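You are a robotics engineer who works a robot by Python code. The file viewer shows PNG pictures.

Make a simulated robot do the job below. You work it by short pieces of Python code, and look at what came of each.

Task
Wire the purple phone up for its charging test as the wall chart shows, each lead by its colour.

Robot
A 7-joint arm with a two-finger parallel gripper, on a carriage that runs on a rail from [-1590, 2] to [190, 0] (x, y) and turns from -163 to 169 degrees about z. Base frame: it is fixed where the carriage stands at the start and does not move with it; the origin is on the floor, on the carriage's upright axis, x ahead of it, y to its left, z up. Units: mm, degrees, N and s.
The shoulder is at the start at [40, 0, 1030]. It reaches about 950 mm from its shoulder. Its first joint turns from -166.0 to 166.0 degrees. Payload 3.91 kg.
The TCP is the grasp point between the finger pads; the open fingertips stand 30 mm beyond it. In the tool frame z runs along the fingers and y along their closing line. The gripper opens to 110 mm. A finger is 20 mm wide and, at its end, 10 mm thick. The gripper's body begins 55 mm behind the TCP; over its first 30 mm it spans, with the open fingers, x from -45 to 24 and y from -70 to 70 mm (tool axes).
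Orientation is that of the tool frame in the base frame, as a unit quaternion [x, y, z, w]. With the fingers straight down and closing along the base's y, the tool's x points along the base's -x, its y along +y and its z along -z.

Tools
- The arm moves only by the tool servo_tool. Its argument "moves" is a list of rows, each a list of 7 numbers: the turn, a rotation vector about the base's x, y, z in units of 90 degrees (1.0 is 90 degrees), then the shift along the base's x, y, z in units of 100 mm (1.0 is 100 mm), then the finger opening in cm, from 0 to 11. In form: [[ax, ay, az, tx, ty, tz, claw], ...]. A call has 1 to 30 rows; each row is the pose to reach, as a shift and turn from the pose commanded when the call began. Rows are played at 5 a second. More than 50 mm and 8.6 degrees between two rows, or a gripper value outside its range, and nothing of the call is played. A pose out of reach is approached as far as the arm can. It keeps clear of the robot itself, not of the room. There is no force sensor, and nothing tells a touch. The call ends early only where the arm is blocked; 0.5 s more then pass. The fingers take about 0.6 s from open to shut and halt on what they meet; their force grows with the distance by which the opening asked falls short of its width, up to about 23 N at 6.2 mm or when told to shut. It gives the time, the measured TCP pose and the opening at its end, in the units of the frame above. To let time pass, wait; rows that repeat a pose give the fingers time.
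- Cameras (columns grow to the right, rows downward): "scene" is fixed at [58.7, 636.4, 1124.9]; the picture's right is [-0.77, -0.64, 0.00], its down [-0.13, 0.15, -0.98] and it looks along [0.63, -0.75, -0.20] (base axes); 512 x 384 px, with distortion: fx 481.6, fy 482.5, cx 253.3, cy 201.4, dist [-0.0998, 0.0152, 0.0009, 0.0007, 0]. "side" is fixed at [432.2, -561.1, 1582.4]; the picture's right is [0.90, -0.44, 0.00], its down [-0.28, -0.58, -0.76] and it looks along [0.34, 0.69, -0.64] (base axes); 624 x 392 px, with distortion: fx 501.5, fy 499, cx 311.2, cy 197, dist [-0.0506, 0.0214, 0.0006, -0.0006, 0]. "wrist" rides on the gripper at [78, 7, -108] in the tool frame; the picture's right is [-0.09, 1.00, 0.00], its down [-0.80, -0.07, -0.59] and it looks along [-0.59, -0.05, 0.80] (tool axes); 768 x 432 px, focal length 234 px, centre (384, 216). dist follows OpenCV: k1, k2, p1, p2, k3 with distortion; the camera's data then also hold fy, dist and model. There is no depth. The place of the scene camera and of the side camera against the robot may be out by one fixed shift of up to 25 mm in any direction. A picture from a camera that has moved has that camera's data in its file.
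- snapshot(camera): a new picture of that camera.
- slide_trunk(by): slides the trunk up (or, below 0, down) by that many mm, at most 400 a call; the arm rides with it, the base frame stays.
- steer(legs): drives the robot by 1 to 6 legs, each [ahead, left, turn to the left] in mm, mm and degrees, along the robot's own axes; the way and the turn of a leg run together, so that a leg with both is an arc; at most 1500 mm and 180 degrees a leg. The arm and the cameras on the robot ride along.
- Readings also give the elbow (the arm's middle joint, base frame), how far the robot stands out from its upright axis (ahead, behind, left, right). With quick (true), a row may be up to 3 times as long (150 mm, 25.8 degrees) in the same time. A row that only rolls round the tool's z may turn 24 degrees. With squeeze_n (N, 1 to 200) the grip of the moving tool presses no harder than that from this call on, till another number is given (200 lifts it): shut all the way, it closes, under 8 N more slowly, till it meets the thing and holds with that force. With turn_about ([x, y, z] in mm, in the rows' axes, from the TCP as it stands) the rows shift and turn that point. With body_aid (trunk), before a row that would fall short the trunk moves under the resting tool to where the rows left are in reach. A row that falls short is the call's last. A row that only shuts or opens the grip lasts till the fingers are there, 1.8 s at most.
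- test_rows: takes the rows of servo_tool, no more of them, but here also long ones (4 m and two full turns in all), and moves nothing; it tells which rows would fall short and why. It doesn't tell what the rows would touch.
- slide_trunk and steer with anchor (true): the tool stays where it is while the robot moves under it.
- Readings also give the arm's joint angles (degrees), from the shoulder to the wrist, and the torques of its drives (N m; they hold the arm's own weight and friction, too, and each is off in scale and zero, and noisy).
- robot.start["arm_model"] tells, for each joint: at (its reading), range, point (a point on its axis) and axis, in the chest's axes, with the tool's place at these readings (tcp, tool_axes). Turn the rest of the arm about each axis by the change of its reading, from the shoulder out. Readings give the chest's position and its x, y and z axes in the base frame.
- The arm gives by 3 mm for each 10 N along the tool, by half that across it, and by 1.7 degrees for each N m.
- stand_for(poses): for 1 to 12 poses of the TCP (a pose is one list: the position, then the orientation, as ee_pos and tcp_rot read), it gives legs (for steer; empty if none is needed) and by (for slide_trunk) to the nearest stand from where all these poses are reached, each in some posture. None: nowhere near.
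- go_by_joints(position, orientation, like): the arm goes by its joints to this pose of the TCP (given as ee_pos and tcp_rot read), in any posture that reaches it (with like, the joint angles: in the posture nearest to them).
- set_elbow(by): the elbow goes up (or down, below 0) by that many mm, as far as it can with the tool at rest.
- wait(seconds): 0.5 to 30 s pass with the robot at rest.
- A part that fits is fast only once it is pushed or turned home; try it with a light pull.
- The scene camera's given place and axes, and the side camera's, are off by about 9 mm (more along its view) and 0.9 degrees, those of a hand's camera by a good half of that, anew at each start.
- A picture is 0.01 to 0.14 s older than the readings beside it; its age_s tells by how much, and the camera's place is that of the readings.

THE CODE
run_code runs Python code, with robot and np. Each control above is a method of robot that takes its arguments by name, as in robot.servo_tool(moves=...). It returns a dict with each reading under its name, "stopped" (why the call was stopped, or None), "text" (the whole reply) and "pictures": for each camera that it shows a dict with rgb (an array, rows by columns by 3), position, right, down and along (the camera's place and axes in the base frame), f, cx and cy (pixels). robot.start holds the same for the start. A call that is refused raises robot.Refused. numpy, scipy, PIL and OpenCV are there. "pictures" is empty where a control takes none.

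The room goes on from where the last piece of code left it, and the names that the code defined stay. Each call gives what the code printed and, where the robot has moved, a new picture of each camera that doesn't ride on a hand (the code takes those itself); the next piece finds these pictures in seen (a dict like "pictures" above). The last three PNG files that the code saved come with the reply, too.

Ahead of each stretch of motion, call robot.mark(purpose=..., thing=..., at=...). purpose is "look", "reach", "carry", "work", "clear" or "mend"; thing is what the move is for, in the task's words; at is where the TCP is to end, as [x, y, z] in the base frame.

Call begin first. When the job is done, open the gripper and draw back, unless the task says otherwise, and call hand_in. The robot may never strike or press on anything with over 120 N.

Request:
begin()

```text
The code runs in /workdir/runs/start0.
time: 0.0
ee_pos: [330.8, -195.5, 1126.1]
tcp_rot: [0.0, 1.0, 0.0, -0.001]
gripper_width: 110.1
joint angles: [24.9, -6.1, -8.4, 115.0, -0.9, 71.0, -33.0]
joint torques: [0.28, -10.64, 1.8, -6.52, -0.18, 0.09, 0.02]
elbow: [33.2, -3.0, 1410.2]
trunk travel left (down, up): [-475.0, 115.0]
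robot x, y, heading: [-1.2, -2.2, -0.1]
stands out: [400.0, 1800.0, 244.0, 266.0]
chest position: [0.8, -0.3, 1029.2]
chest axes: [[1.0, 0.0, 0.0], [0.0, 1.0, 0.0], [0.0, 0.0, 1.0]]
at 0 s; pictures: scene, side
```

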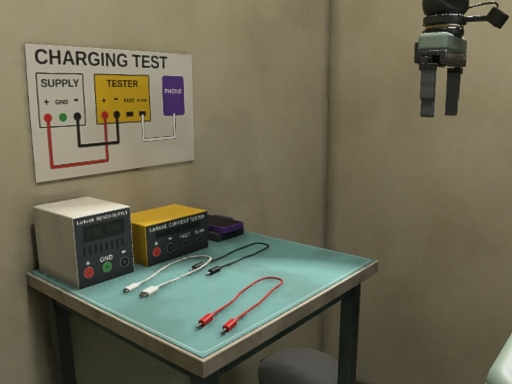

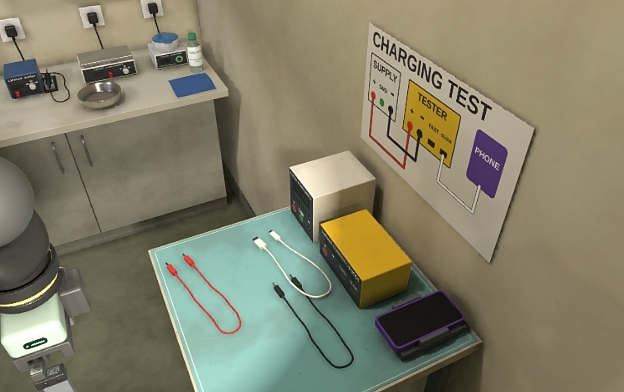

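```python
import cv2, json
from PIL import Image
print({k:v for k,v in robot.start.items() if k not in('pictures',)})
for k,p in robot.start['pictures'].items():
    print(k,{a:b for a,b in p.items() if a!='rgb'})
def up(rgb,name,box=None,s=3):
    im=Image.fromarray(rgb)
    if box: im=im.crop(box)
    im=im.resize((int(im.width*s),int(im.height*s)),Image.BICUBIC); im.save(name)
P0=robot.start['pictures']
up(P0['scene']['rgb'],'a.png',(10,30,300,370),4)
up(P0['side']['rgb'],'b.png',(140,130,500,392),4)
w=robot.snapshot(camera='wrist')
print(w.keys())
up(w['pictures']['wrist']['rgb'],'c.png',None,2)
print({a:b for a,b in w['pictures']['wrist'].items() if a!='rgb'})
```

```text
{'stopped': None, 'text': 'time: 0.0\nee_pos: [330.8, -195.5, 1126.1]\ntcp_rot: [0.0, 1.0, 0.0, -0.001]\ngripper_width: 110.1\njoint angles: [24.9, -6.1, -8.4, 115.0, -0.9, 71.0, -33.0]\njoint torques: [0.28, -10.64, 1.8, -6.52, -0.18, 0.09, 0.02]\nelbow: [33.2, -3.0, 1410.2]\ntrunk travel left (down, up): [-475.0, 115.0]\nrobot x, y, heading: [-1.2, -2.2, -0.1]\nstands out: [400.0, 1800.0, 244.0, 266.0]\nchest position: [0.8, -0.3, 1029.2]\nchest axes: [[1.0, 0.0, 0.0], [0.0, 1.0, 0.0], [0.0, 0.0, 1.0]]', 'time': 0.0, 'ee_pos': [330.8, -195.5, 1126.1], 'tcp_rot': [0.0, 1.0, 0.0, -0.001], 'gripper_width': 110.1, 'joint angles': [24.9, -6.1, -8.4, 115.0, -0.9, 71.0, -33.0], 'joint torques': [0.28, -10.64, 1.8, -6.52, -0.18, 0.09, 0.02], 'elbow': [33.2, -3.0, 1410.2], 'trunk travel left (down, up)': [-475.0, 115.0], 'robot x, y, heading': [-1.2, -2.2, -0.1], 'stands out': [400.0, 1800.0, 244.0, 266.0], 'chest position': [0.8, -0.3, 1029.2], 'chest axes': [[1.0, 0.0, 0.0], [0.0, 1.0, 0.0], [0.0, 0.0, 1.0]], 'arm_model': {'at': [24.95, -6.07, -8.36, 115.0, -0.93, 71.01, -32.96], 'range': [[-164.0, 164.0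], [-84.0, 118.0], [-147.0, 147.0], [2.0, 147.0], [-164.0, 164.0], [-115.0, 115.0], [-172.0, 172.0]], 'point': [[40.0, 0.0, -160.0], [40.0, 0.0, 0.0], [29.1, 5.1, 113.4], [35.0, -3.7, 381.8], [136.4, -70.2, 380.1], [330.6, -196.1, 300.4], [330.6, -196.1, 230.4]], 'axis': [[0.0, 0.0, -1.0], [0.4218, 0.9067, 0.0], [-0.0959, 0.0446, 0.9944], [0.5484, 0.8361, 0.0154], [0.7934, -0.5144, -0.3255], [0.5441, 0.839, 0.0001], [0.0, 0.0001, -1.0]], 'slides': [False, False, False, False, False, False, False], 'tcp': [330.6, -196.1, 95.4], 'tool_axes': [[-1.0, 0.0001, 0.0], [0.0001, 1.0, 0.0001], [0.0, 0.0001, -1.0]]}}
scene {'position': array([  58.7,  636.4, 1124.9]), 'right': array([-0.7666, -0.6421,  0.    ]), 'down': array([-0.1278,  0.1526, -0.98  ]), 'along': array([ 0.6293, -0.7513, -0.199 ]), 'f': 481.6, 'cx': 253.3, 'cy': 201.4, 'fy': 482.5, 'dist': array([-0.0998,  0.0152,  0.0009,  0.0007,  0.    ]), 'model': 'radial', 'age_s': 0.03}
wrist {'position': array([ 253.8, -188.2, 1233.4]), 'right': array([ 0.0858,  0.9963, -0.001 ]), 'down': array([ 0.8016, -0.0684,  0.594 ]), 'along': array([ 0.5918, -0.0518, -0.8044]), 'f': 234.5, 'cx': 384.0, 'cy': 216.0, 'age_s': 0.055}
side {'position': array([ 432.2, -561.1, 1582.4]), 'right': array([ 0.898 , -0.4399,  0.    ]), 'down': array([-0.2837, -0.5792, -0.7642]), 'along': array([ 0.3362,  0.6863, -0.6449]), 'f': 501.5, 'cx': 311.2, 'cy': 197.0, 'fy': 499.0, 'dist': array([-0.0506,  0.0214,  0.0006, -0.0006,  0.    ]), 'model': 'radial', 'age_s': 0.043}
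dict_keys(['stopped', 'text', 'taken', 'pictures'])
{'position': array([ 253.8, -188.2, 1233.4]), 'right': array([ 0.0858,  0.9963, -0.001 ]), 'down': array([ 0.8016, -0.0684,  0.594 ]), 'along': array([ 0.5918, -0.0518, -0.8044]), 'f': 234.5, 'cx': 384.0, 'cy': 216.0, 'age_s': 0.055}
at 0 s; pictures: a.png, b.png, c.png
```

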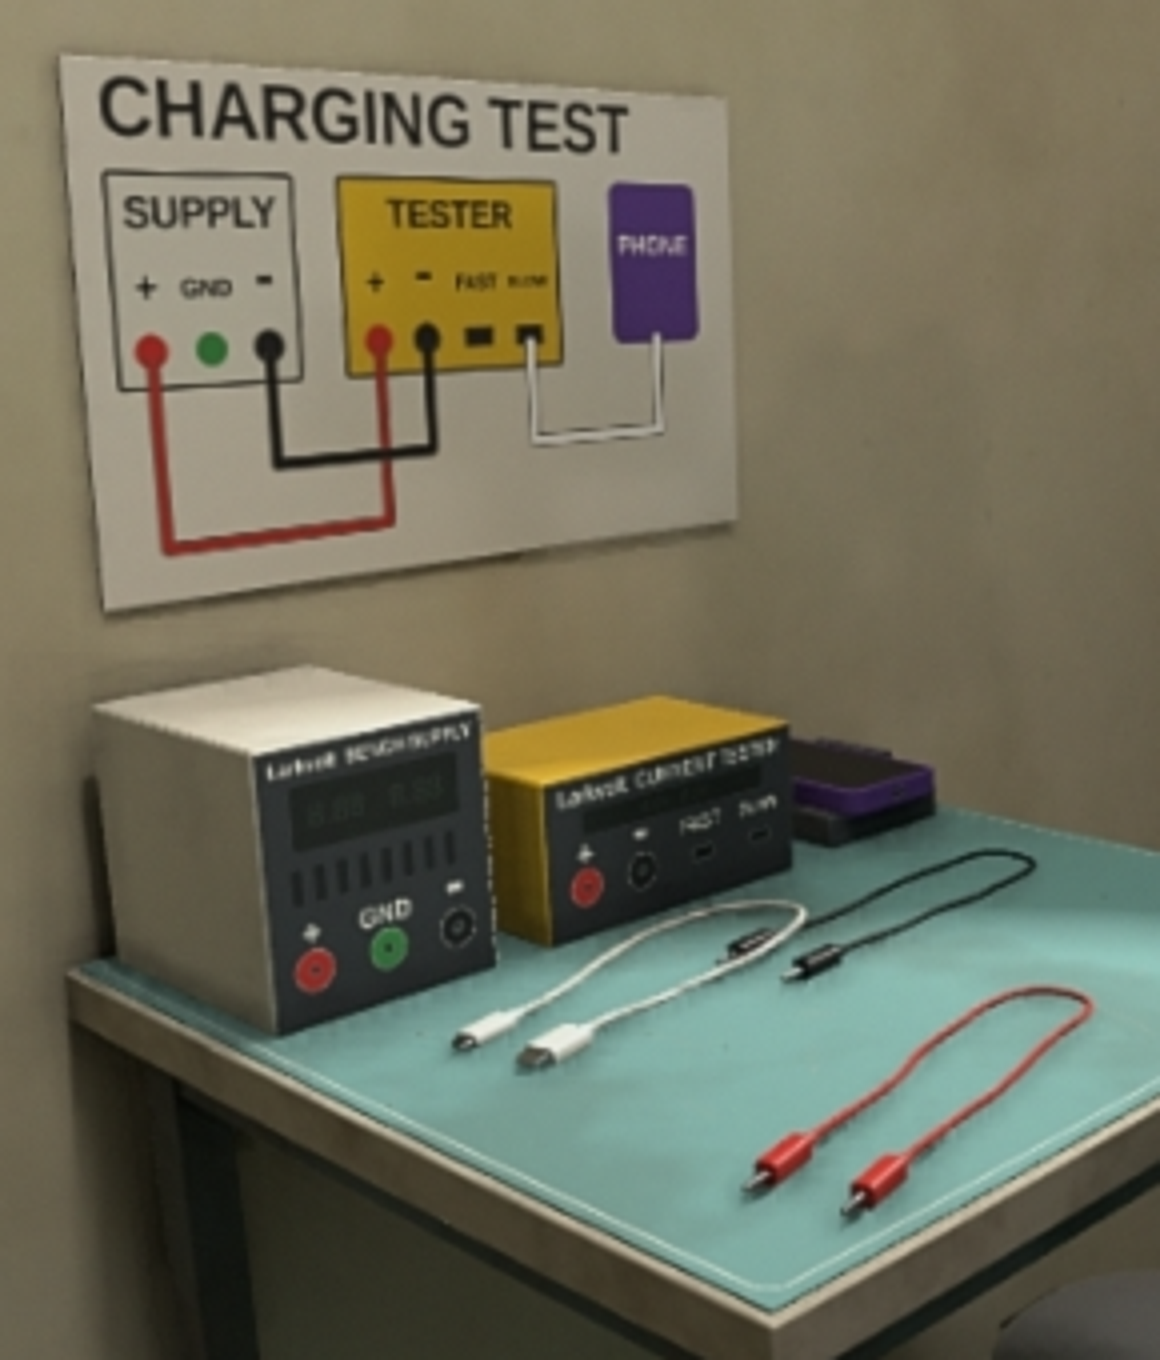

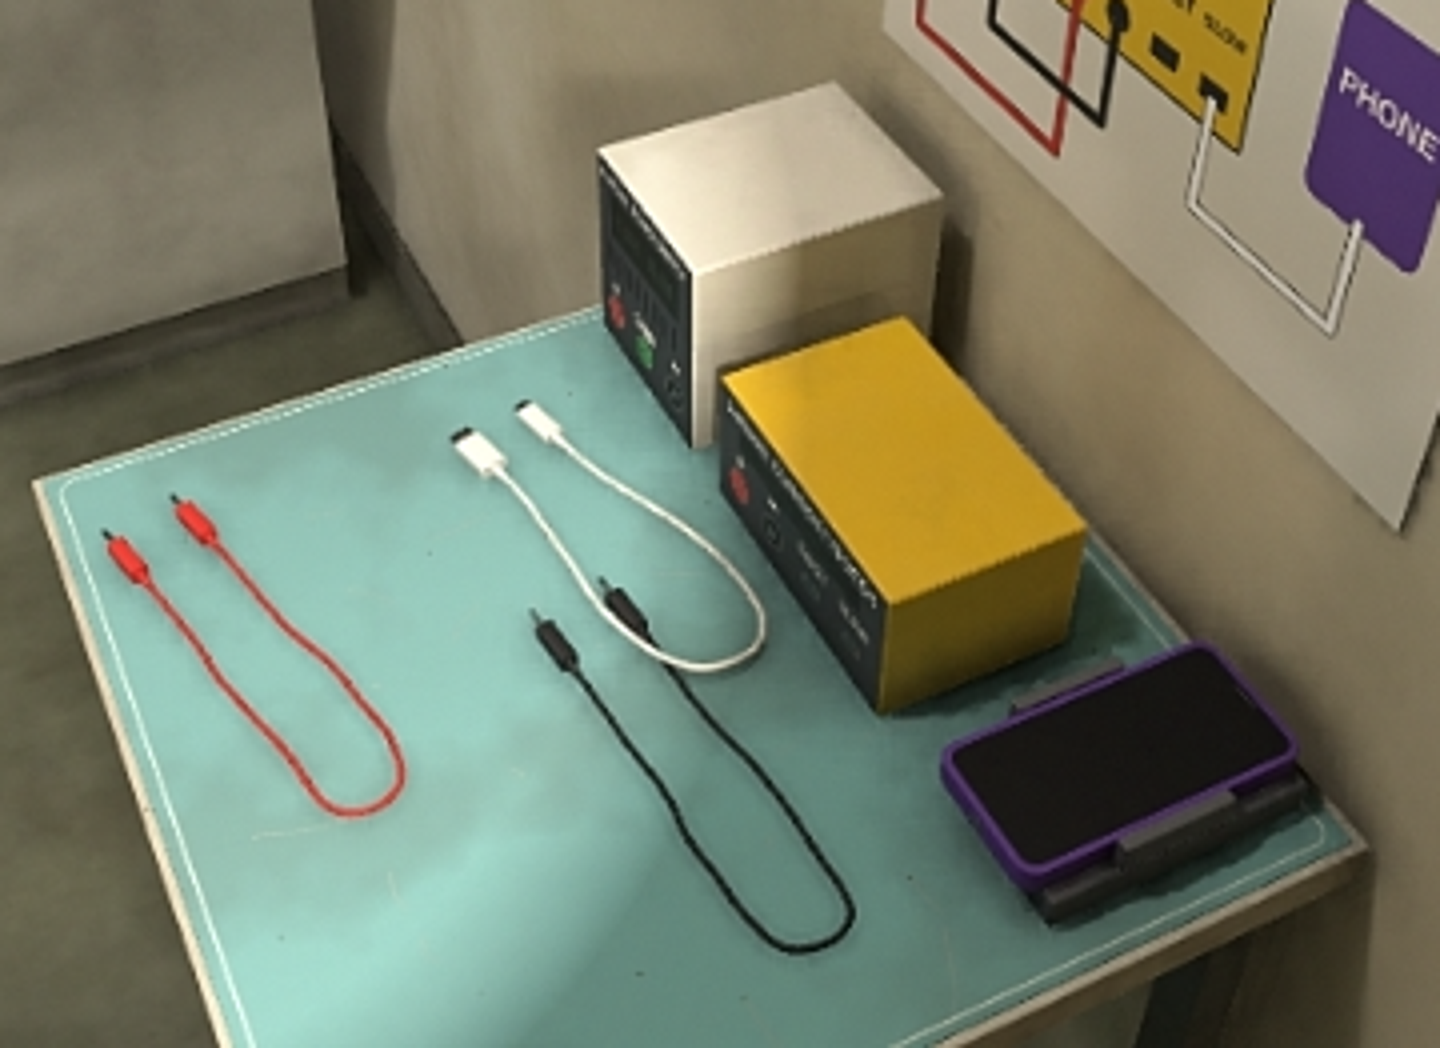

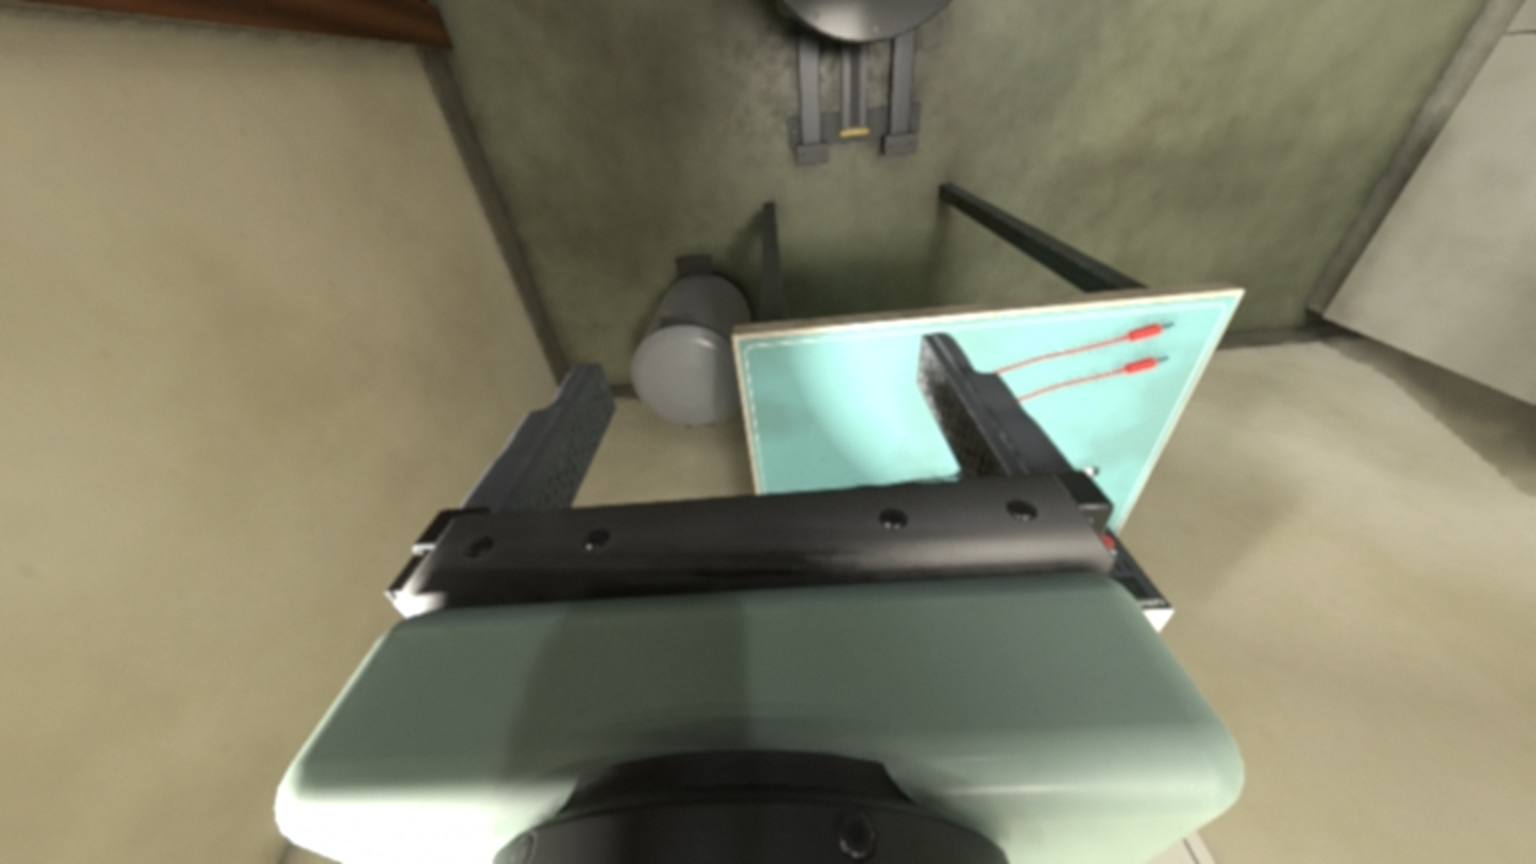

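```python
from scipy.spatial.transform import Rotation as Rot
from scipy.optimize import least_squares
np.set_printoptions(precision=2,suppress=True,linewidth=150)
def camR(p):
    M=np.array([p['right'],p['down'],p['along']],float)
    U,_,Vt=np.linalg.svd(M); return U@Vt
def Kof(p): return np.array([[p['f'],0,p['cx']],[0,p.get('fy',p['f']),p['cy']],[0,0,1.]])
def ray(p,uv):
    d=np.array(p.get('dist',np.zeros(5)),float)
    n=cv2.undistortPoints(np.array([[uv]],float),Kof(p),d)[0,0]
    v=camR(p).T@np.array([n[0],n[1],1.]); return np.array(p['position'],float),v/np.linalg.norm(v)
def proj(p,X):
    X=np.atleast_2d(np.array(X,float))
    c=(X-np.array(p['position']))@camR(p).T
    d=np.array(p.get('dist',np.zeros(5)),float)
    uv,_=cv2.projectPoints(c,np.zeros(3),np.zeros(3),Kof(p),d); return uv[:,0].squeeze()
def tri(obs):
    A=np.zeros((3,3));b=np.zeros(3);rs=[]
    for p,uv in obs:
        o,v=ray(p,uv);M=np.eye(3)-np.outer(v,v);A+=M;b+=M@o;rs.append((M,o))
    X=np.linalg.solve(A,b); return X,np.array([np.linalg.norm(M@(X-o)) for M,o in rs])
def onz(p,uv,z):
    o,v=ray(p,uv); return o+v*(z-o[2])/v[2]
def cr(xy,o,s): return (o[0]+(xy[0]+.5)/s-.5,o[1]+(xy[1]+.5)/s-.5)
F={'sup_tf+':((250,755),(598,152)),'sup_tf-':((481,706),(692,276)),'sup_tb+':((94,708),(835,82)),'sup_tb-':((310,665),(942,196)),
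'sup_bf-':((496,965),(695,447)),'tes_tf+':((547,785),(722,376)),'tes_tf-':((790,720),(888,604)),'tes_bf-':((792,868),(880,712)),'tes_tb-':((660,696),(1086,526)),
'table+':((775,1325),(33,484)),'redA_tip':((745,1188),(175,497)),'redB_tip':((845,1213),(107,533)),'redA':((783,1160),(196,522)),'redB':((878,1180),(127,558)),
'blkA':((752,943),(625,610)),'blkB':((820,962),(556,645)),'usbC':((490,1028),(540,422)),'usbA':((562,1043),(480,453)),
'S+':((314,970),(617,311)),'Sg':((388,947),(645,351)),'S-':((457,927),(675,392)),'T+':((586,887),(739,486)),'T-':((642,870),(771,533)),'Tf':((703,852),(811,588)),'Ts':((759,834),(850,645)),
'ph_f-':((933,768),(1030,880)),'ph_f+':((842,792),(942,760))}
FX={}
for k,(a,b) in F.items():
    X,e=tri([(P0['scene'],cr(a,(10,30),4)),(P0['side'],cr(b,(140,130),4))]);FX[k]=X;print(k,X,e)
W0=w['pictures']['wrist']
for k,uv in {'table+':(1243,290),'redA':(1140,365),'redB':(1145,332)}.items():
    print(k,proj(W0,FX[k])*2,uv, onz(W0,cr(uv,(0,0),2),FX[k][2]))
```

```text
sup_tf+ [773.95 242.24 937.46] [5.74 5.74]
sup_tf- [773.63 125.74 938.84] [6.32 6.32]
sup_tb+ [919.49 241.49 937.99] [4.36 4.36]
sup_tb- [919.23 125.82 939.78] [6.32 6.32]
sup_bf- [775.35 124.81 815.66] [5.06 5.06]
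tes_tf+ [773.59  91.85 896.57] [4.76 4.76]
tes_tf- [774.21 -72.93 898.65] [7.23 7.23]
tes_bf- [775.94 -72.71 817.28] [5.94 5.94]
tes_tb- [880.13 -72.58 897.74] [6.58 6.58]
table+ [449.14 259.13 810.35] [5.86 5.86]
redA_tip [514.34 209.78 817.43] [5.94 5.94]
redB_tip [475.81 199.8  817.1 ] [5.59 5.59]
redA [519.25 186.46 818.31] [5.78 5.78]
redB [481.13 176.82 818.98] [6.04 6.04]
blkA [693.59  34.82 820.83] [6.56 6.56]
blkB [654.21  29.64 819.6 ] [5.86 5.86]
usbC [707.43 177.66 817.46] [5.23 5.23]
usbA [669.15 169.   818.27] [5.25 5.25]
S+ [773.4  220.72 839.16] [5.34 5.34]
Sg [773.33 183.11 839.7 ] [5.58 5.58]
S- [773.73 146.01 839.75] [5.39 5.39]
T+ [773.69  69.5  840.08] [6.57 6.57]
T- [773.48  33.69 840.32] [6.93 6.93]
Tf [773.72  -7.34 840.69] [6.69 6.69]
Ts [773.08 -47.05 841.73] [6.98 6.98]
ph_f- [ 777.21 -194.43  848.56] [8.63 8.63]
ph_f+ [ 779.3  -122.13  846.41] [11.08 11.08]
table+ [1269.64  296.17] (1243, 290) [440.46 231.01 810.35]
redA [1162.3   372.89] (1140, 365) [507.47 160.02 818.31]
redB [1168.69  339.1 ] (1145, 332) [471.05 150.73 818.98]
at 0 s; pictures: none, as the robot has not moved
```

```python
R0=Rot.from_quat([0,1,0,0])
def RT(yaw,tilt=0,roll=0):
    # yaw: azimuth of the plug direction; tilt: hand leans back from it
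    return Rot.from_euler('z',yaw,degrees=True)*Rot.from_euler('x',roll,degrees=True)*Rot.from_euler('y',-tilt,degrees=True)*R0
print(RT(0,25).as_matrix())
poses=[[750,-185,867,*RT(0).as_quat()],[697,152,842,*RT(103).as_quat()],[740,195,862,*RT(0,25).as_quat()],[471,140,842,*RT(103,25).as_quat()],[750,-73,867,*RT(0).as_quat()]]
print(robot.stand_for(poses=[list(map(float,p)) for p in poses])['text'])
for p in poses:
    wr=np.array(p[:3])-205*Rot.from_quat(p[3:]).as_matrix()[:,2]
    for bx in (0,110):
        d=np.linalg.norm(wr-[40+bx,0,1030]);print(round(d),round(np.degrees(2*np.arccos(min(1,d/744)))),end=' | ')
    print()
up(P0['scene']['rgb'],'a.png',(400,0,512,130),8)
up(P0['side']['rgb'],'b.png',(0,260,130,392),8)
up(P0['side']['rgb'],'c.png',(350,10,550,270),5)
```

```text
[[-0.91  0.    0.42]
 [ 0.    1.    0.  ]
 [-0.42  0.   -0.91]]
legs: [[150.0, -0.2, 0.0]]
by: 0.0
735 18 | 629 64 | 
675 50 | 568 80 | 
644 60 | 540 87 | 
454 105 | 345 125 | 
715 32 | 606 71 |
at 0 s; pictures: scene, side, a.png, b.png, c.png
```

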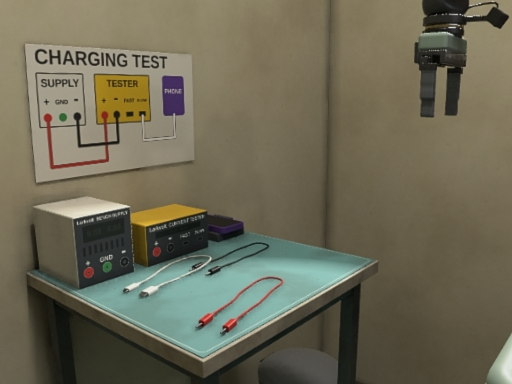

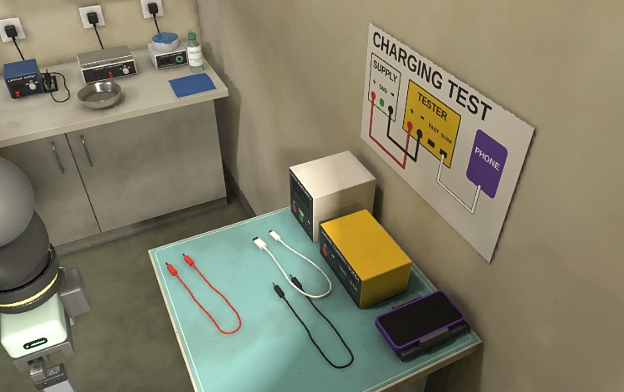

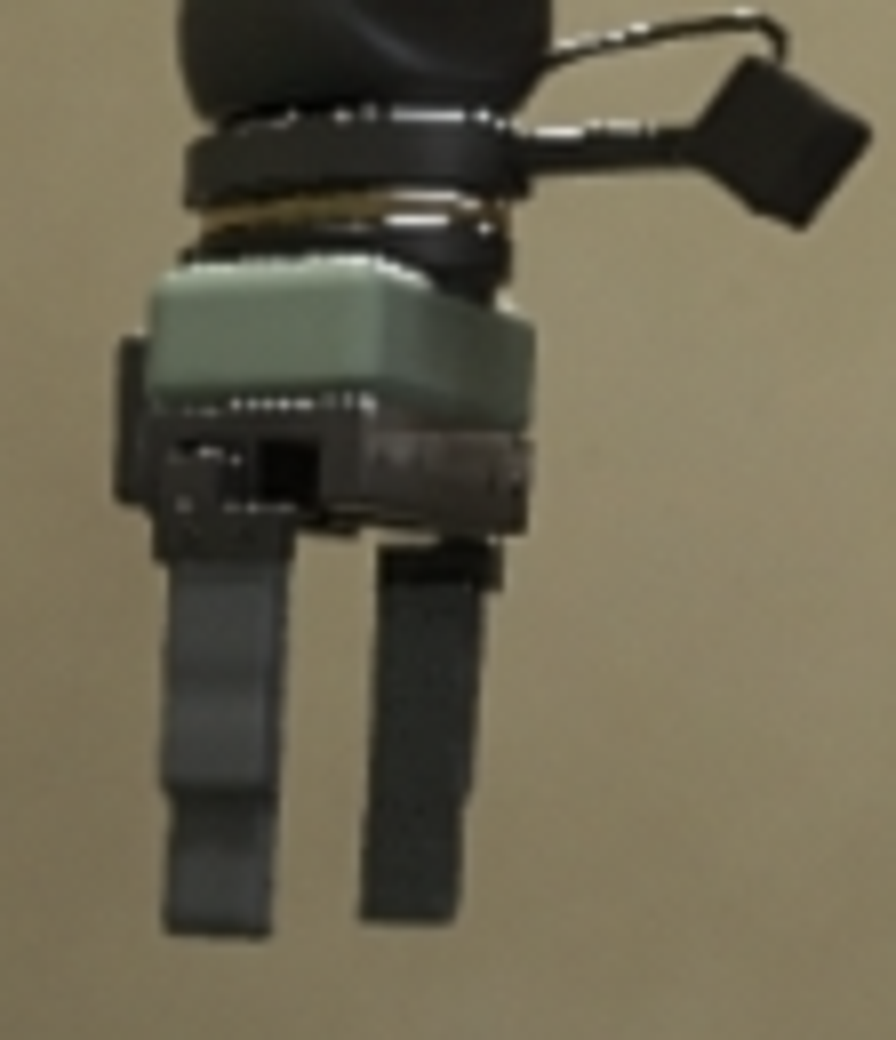

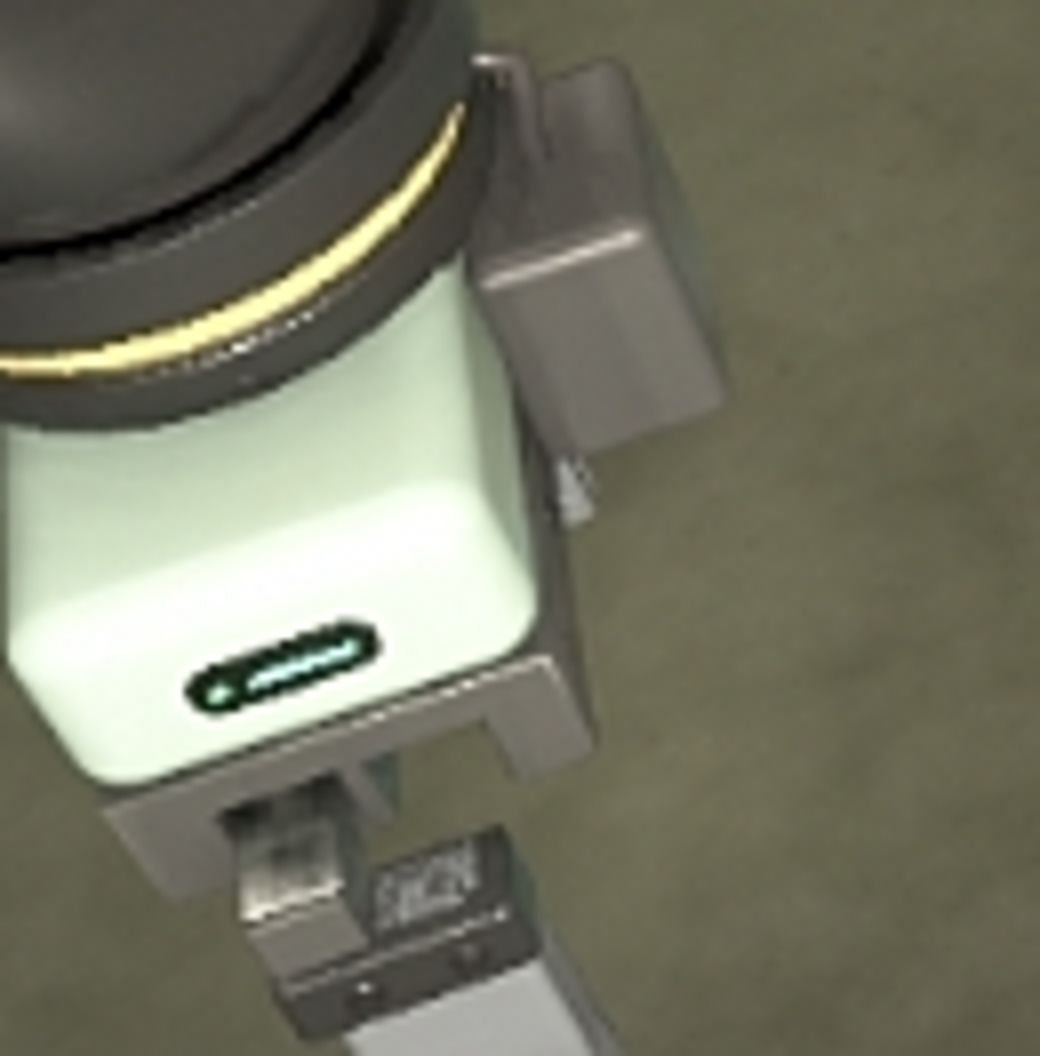

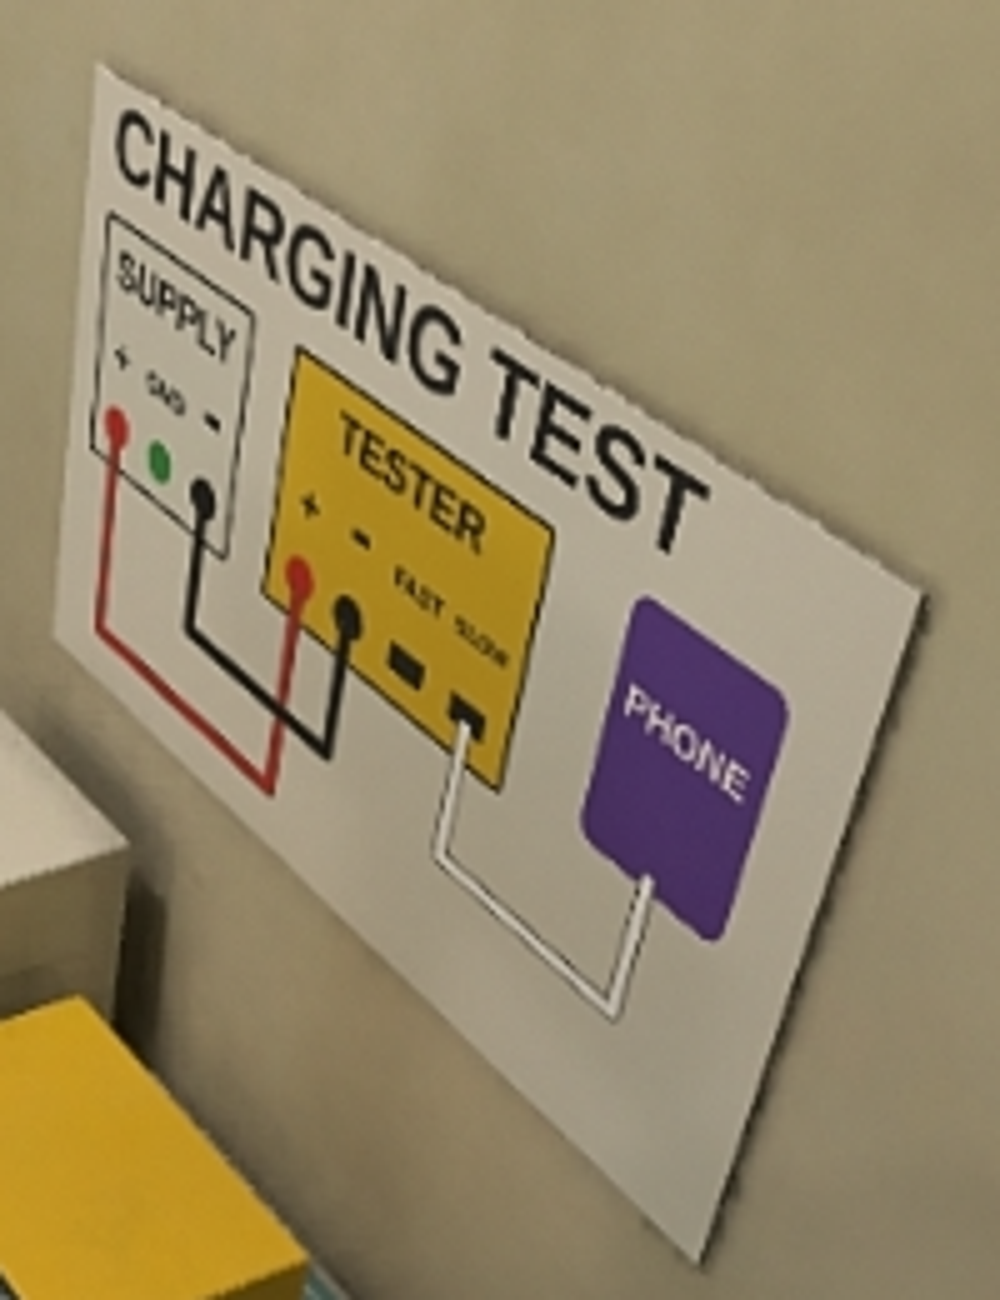

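```python
from scipy.spatial.transform import Slerp
from scipy.interpolate import PchipInterpolator, CubicSpline
S={}; LOG=[]; V={}
def note(r):
    S['r']=r; S['p']=np.array(r['ee_pos'],float); S['R']=Rot.from_quat(r['tcp_rot']); LOG.append({k:v for k,v in r.items() if k not in('pictures','text')})
def show(r=None):
    r=r or S['r']
    e=(S['R']*S['cR'].inv()).as_rotvec(degrees=True)
    print('t',r['time'],'pos',r['ee_pos'],'err',S['p']-S['cp'],'rerr',e,'w',r['gripper_width'],'stop',r['stopped']);print('  q',r['joint angles'],'tau',r['joint torques'],'chest',r['chest position'])
def plan(wps,step=35.,astep=7.,ease=True,nmin=2):
    # wps: list of (pos,Rot,opening mm); a smooth path from the commanded pose
    ps=[S['cp']]+[np.array(x[0],float) for x in wps]; Rs=[S['cR']]+[x[1] for x in wps]; gs=[S['cg']]+[x[2] for x in wps]
    L=[0]
    for i in range(1,len(ps)):
        L.append(L[-1]+max(np.linalg.norm(ps[i]-ps[i-1])/step,np.degrees((Rs[i]*Rs[i-1].inv()).magnitude())/astep,1e-3))
    L=np.array(L); f=PchipInterpolator(L,np.array(ps)) if len(L)>2 else (lambda s:ps[0]+(ps[1]-ps[0])*s/L[-1])
    sl=Slerp(L,Rot.concatenate(Rs))
    n=max(nmin,int(np.ceil(L[-1]))+(1 if ease else 0))
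    while True:
        if ease and n>=3:
            v=np.ones(n); v[0]=.55; v[-1]=.45
        else: v=np.ones(n)
        s=np.minimum(np.cumsum(v)/v.sum()*L[-1],L[-1])
        out=[(np.array(f(x)),sl(x),float(np.interp(x,L,gs))) for x in s]
        pp=[ps[0]]+[o[0] for o in out]; rr=[Rs[0]]+[o[1] for o in out]
        if max(np.linalg.norm(a-b) for a,b in zip(pp,pp[1:]))<48 and max(np.degrees((a*b.inv()).magnitude()) for a,b in zip(rr,rr[1:]))<8.4: return out
        n+=1
def rows(path):
    return [[*map(float,(R*S['cR'].inv()).as_rotvec(degrees=True)/90),*map(float,(p-S['cp'])/100),float(np.clip(g/10,0,11))] for p,R,g in path]
def play(path,**kw):
    r=robot.servo_tool(moves=rows(path),**kw)
    S['cp'],S['cR'],S['cg']=path[-1]; note(r); show()
    if r['stopped'] or 'short' in r['text']: print(r['text'])
    return r
def go(wps,step=35.,astep=7.,ease=True,nmin=2,**kw): return play(plan(wps,step,astep,ease,nmin),**kw)
def snap(name,n=1):
    ims=[]
    for i in range(n):
        p=robot.snapshot(camera='wrist')['pictures']['wrist']; ims.append(p['rgb'].astype(float))
    p=dict(p); p['rgb']=np.clip(np.mean(ims,0)+.5,0,255).astype(np.uint8); p['tp']=S['p'].copy(); p['tR']=S['R']; p['w']=S['r']['gripper_width']; V[name]=p; return p
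note(robot.start); V['w0']=dict(W0,tp=S['p'].copy(),tR=S['R'],w=110.1)
robot.mark(purpose='reach',thing='white lead, small plug',at=[697,150,845])
r=robot.steer(legs=[[130,0,0]]); note(r); print(r['text'])
S['cp']=S['p'].copy();S['cR']=S['R'];S['cg']=110.
p=snap('w1',3); up(p['rgb'],'a.png',None,2)
path=plan([((560,-60,1060),RT(25,0),80)])
print(robot.test_rows(moves=rows(path+[(np.array([640,60,980.]),RT(65),50),(np.array([692,145,900.]),RT(103),35),(np.array([697,150,845.]),RT(103),35)]))['text'])
```

```text
time: 1.4
ee_pos: [459.6, -196.3, 1125.0]
tcp_rot: [0.0, 1.0, 0.0, -0.001]
gripper_width: 110.1
joint angles: [25.0, -6.1, -8.4, 115.0, -0.9, 71.0, -33.0]
joint torques: [0.38, -10.48, 1.81, -6.45, -0.17, 0.03, 0.03]
elbow: [162.6, -0.7, 1412.5]
trunk travel left (down, up): [-475.0, 115.0]
robot x, y, heading: [128.8, 2.0, 0.1]
stands out: [385.0, 1929.0, 244.0, 266.0]
chest position: [129.5, -0.6, 1030.0]
chest axes: [[1.0, 0.0, -0.0002], [0.0, 1.0, 0.0], [0.0002, 0.0, 1.0]]
every row is in reach
at 1 s; pictures: scene, side, a.png
```

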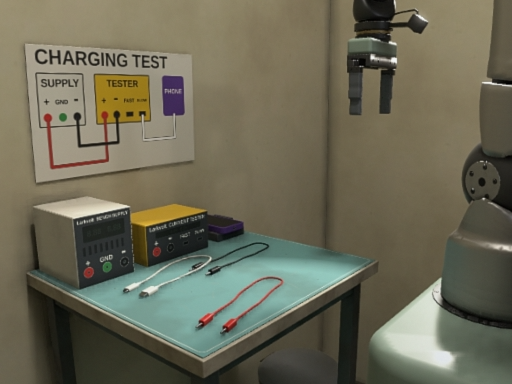

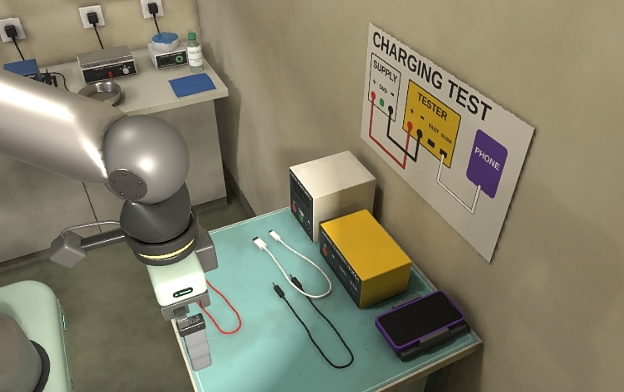

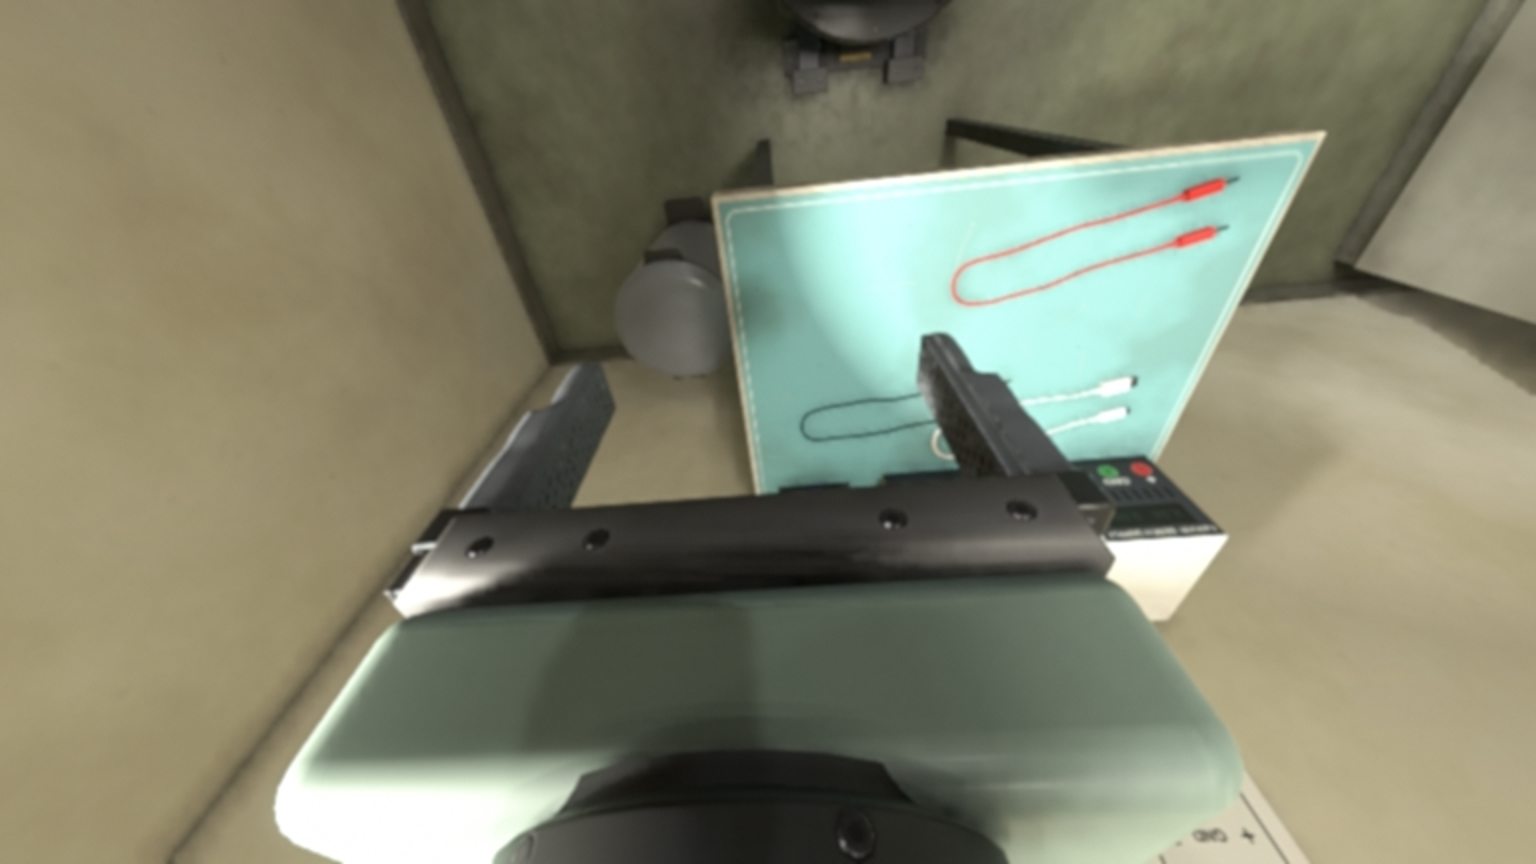

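```python
V['scene1']=seen['scene'];V['side1']=seen['side']
go([((615,-55,1010),RT(35),80)])
p=snap('w2',3); up(p['rgb'],'a.png',None,2)
go([((672,60,950),RT(72),55)])
p=snap('w3',3); up(p['rgb'],'b.png',None,2)
```

```text
t 3.7 pos [615.8, -56.2, 1009.6] err [ 0.8 -1.2 -0.4] rerr [-0.   -0.   -0.09] w 80.0 stop None
  q [11.1, 14.5, 4.6, 110.1, -1.4, 55.4, -40.9] tau [0.55, -20.68, 1.76, -5.55, -0.1, 0.02, -0.04] chest [129.9, -0.6, 1030.0]
t 5.8 pos [671.9, 61.8, 948.9] err [-0.1  1.8 -1.1] rerr [0.25 0.04 0.02] w 54.6 stop None
  q [3.9, 27.1, 13.8, 102.6, -7.8, 51.2, -58.6] tau [0.03, -24.49, 2.83, -5.37, -0.2, 0.02, 0.04] chest [129.9, -0.5, 1030.0]
at 6 s; pictures: scene, side, a.png, b.png
```

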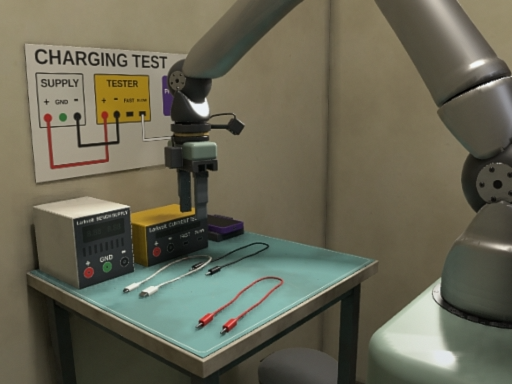

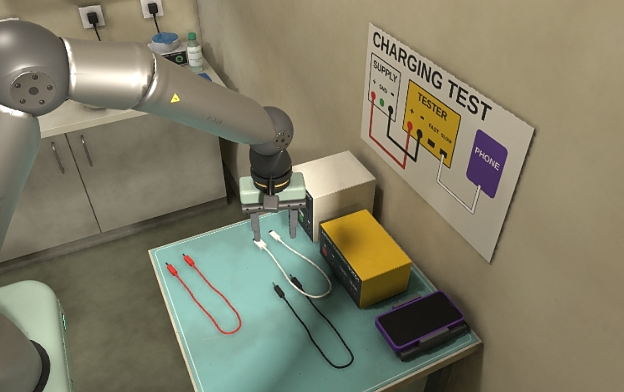

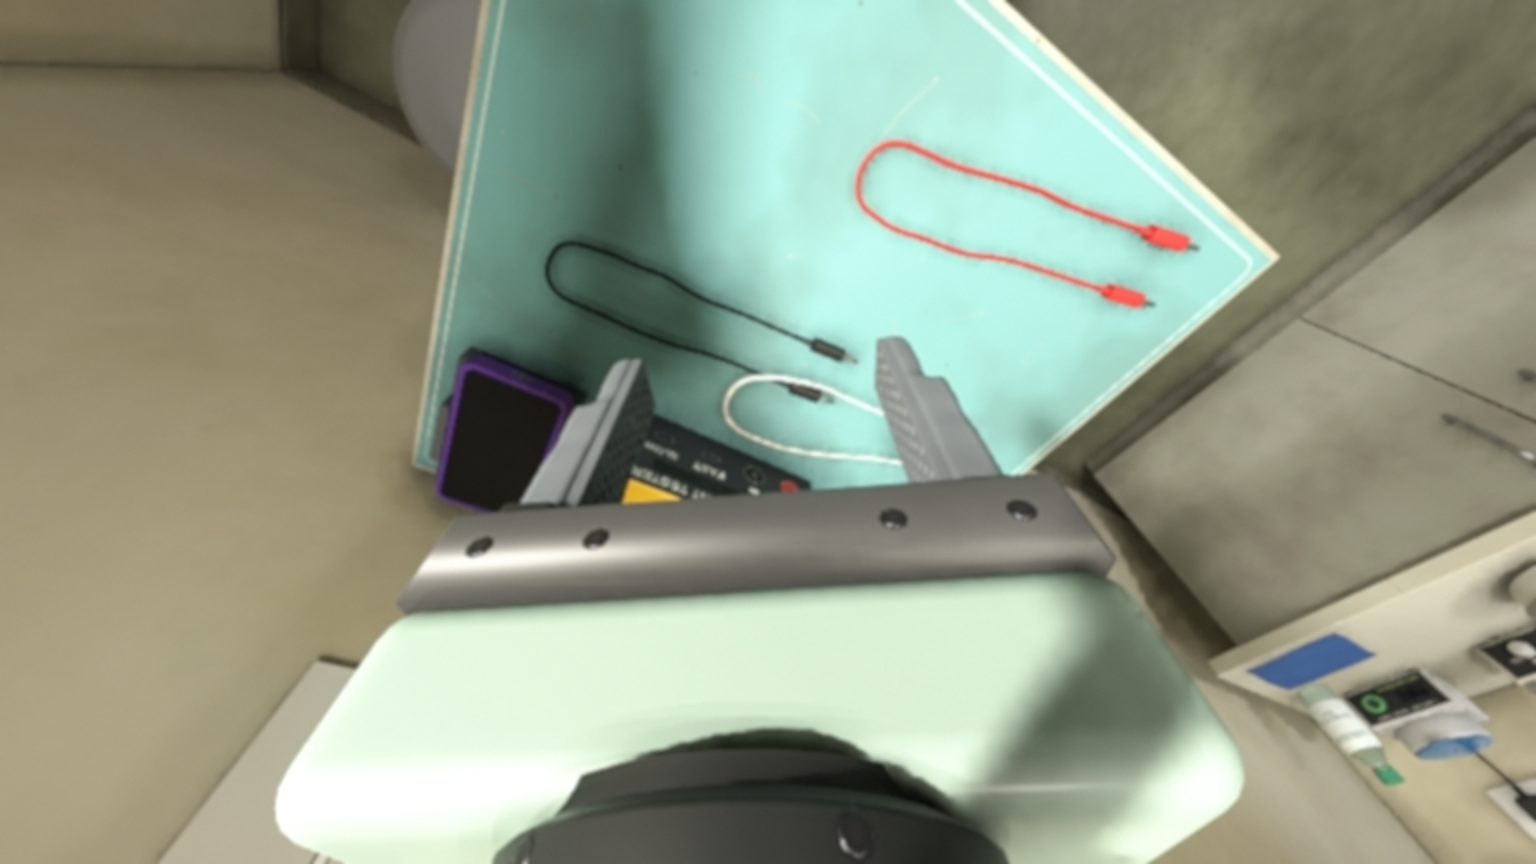

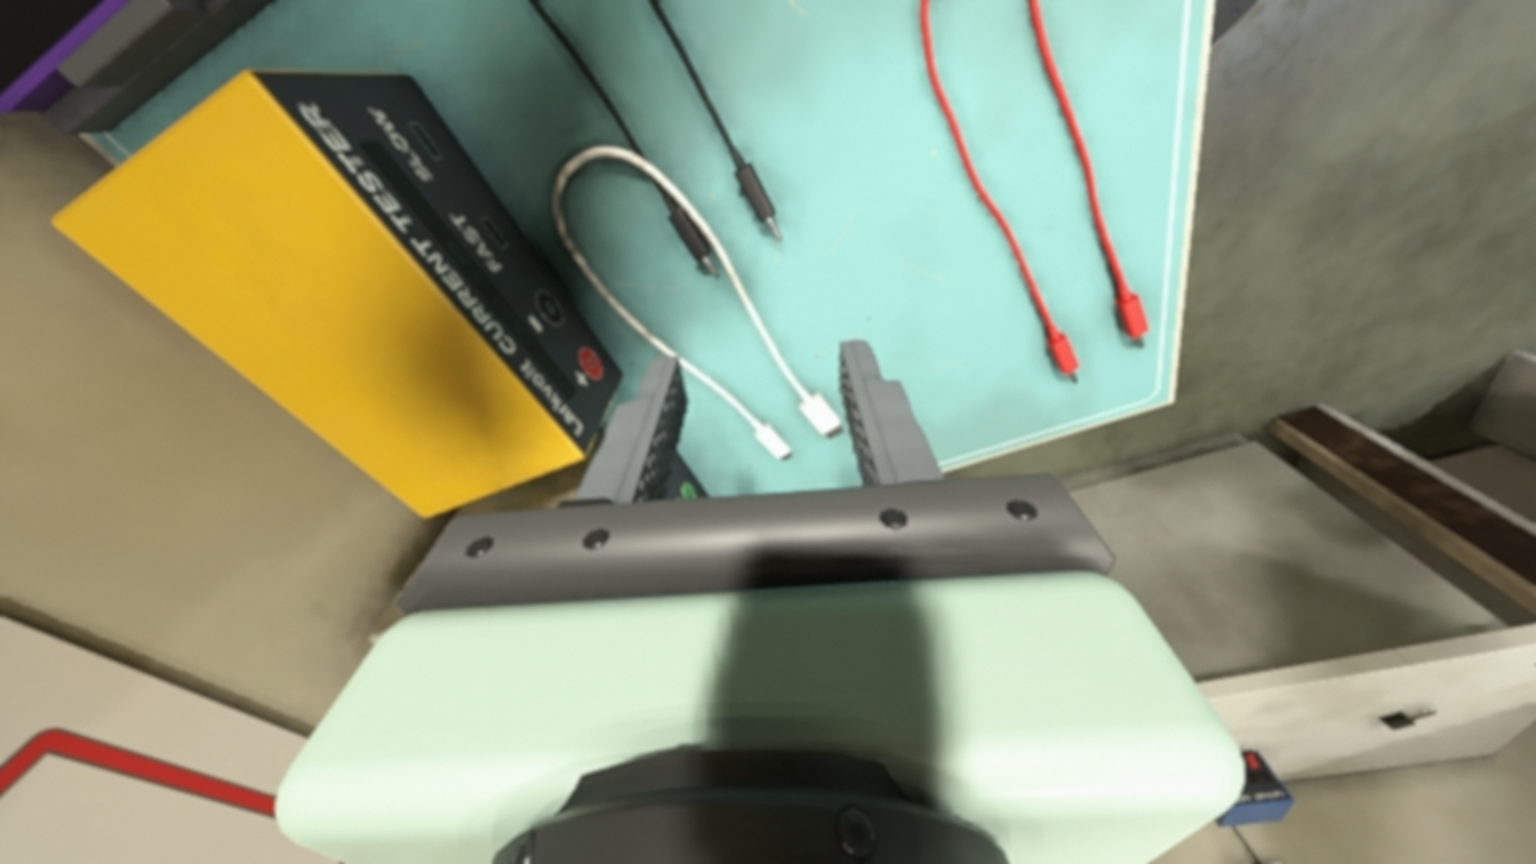

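```python
V['scene3']=seen['scene'];V['side3']=seen['side']
from PIL import ImageDraw
def sheet(items,name,half=14,z=10,cols=5,gain=1.,cross=True):
    T=2*half*z; n=len(items); im=Image.new('RGB',(T*min(cols,n),T*((n+cols-1)//cols)))
    for i,(v,uv,lab) in enumerate(items):
        rgb=V[v]['rgb']
        M=np.array([[z,0,T/2-.5-uv[0]*z],[0,z,T/2-.5-uv[1]*z]],float)
        t=cv2.warpAffine(rgb,M,(T,T),flags=cv2.INTER_CUBIC).astype(float)
        if gain=='auto':
            lo,hi=np.percentile(t,[.5,99.5]); t=255*np.clip((t-lo)/(hi-lo),0,1)**.7
        else: t=t*gain
        t=Image.fromarray(np.clip(t,0,255).astype(np.uint8)); d=ImageDraw.Draw(t)
        if cross:
            c=T//2
            for a,b in((-z*2,-4),(4,z*2)): d.line([c+a,c,c+b,c],fill=(255,0,255)); d.line([c,c+a,c,c+b],fill=(255,0,255))
        d.text((3,3),f'{v} {lab}',fill=(255,255,0)); d.rectangle([0,0,T-1,T-1],outline=(0,0,0))
        im.paste(t,((i%cols)*T,(i//cols)*T))
    im.save(name)
V['scene']=P0['scene'];V['side']=P0['side']
OB={}
for k,(a,b) in F.items():
    if k.startswith('ph') or k.endswith('_tip'): continue
    OB[('scene',k)]=cr(a,(10,30),4);OB[('side',k)]=cr(b,(140,130),4)
raw={'w0':{'table+':(1243,290),'table-':(733,327),'redA':(1140,365),'redB':(1145,332)},
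'w1':{'table+':(1326,131),'table-':(712,196),'redA':(1196,237),'redB':(1204,189),'usbA':(1117,386),'usbC':(1113,415),'S+':(1141,469),'Sg':(1107,470),'sup_tf+':(1227,535),'sup_tb+':(1168,619)},
'w2':{'table+':(1279,257),'redA':(1127,297),'redB':(1170,240),'blkB':(829,350),'T-':(754,473)},
'w3':{'table+':(1174,403),'redA':(1063,355),'redB':(1132,316),'blkB':(755,192),'usbA':(821,414),'usbC':(772,441),'T+':(589,363),'T-':(548,308),'Tf':(493,232),'Ts':(425,142),'tes_tf-':(249,71),'tes_tf+':(585,457),'tes_tb-':(52,220),'tes_bf-':(411,76)}}
for v,d in raw.items():
    for k,uv in d.items(): OB[(v,k)]=cr(uv,(0,0),2)
# nominal hand-eye from the pictures' data
for v in ('w0','w1','w2','w3'):
    p=V[v]; print(v,p['tR'].inv().apply(p['position']-p['tp']),(p['tR'].inv()*Rot.from_matrix(camR(p).T)).as_rotvec(degrees=True),p['f'])
sheet([(v,uv,k) for (v,k),uv in OB.items() if v in('w0','w1','w2','w3')],'a.png',half=11,z=10,cols=7)
sheet([('w1',(300,192),'L'),('w1',(466,177),'R'),('w2',(318,190),'L'),('w2',(445,178),'R'),('w3',(334,188),'L'),('w3',(427,180),'R')],'b.png',half=22,z=11,cols=3,cross=True)
```

```text
w0 [  77.21    7.3  -107.15] [-27.65 -30.21  91.35] 234.5
w1 [  77.12    7.9  -108.65] [-27.74 -30.29  91.58] 234.5
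w2 [  76.85    7.3  -107.9 ] [-27.55 -30.13  91.3 ] 234.5
w3 [  77.53    6.89 -109.99] [-27.5  -30.13  91.51] 234.5
at 6 s; pictures: a.png, b.png
```

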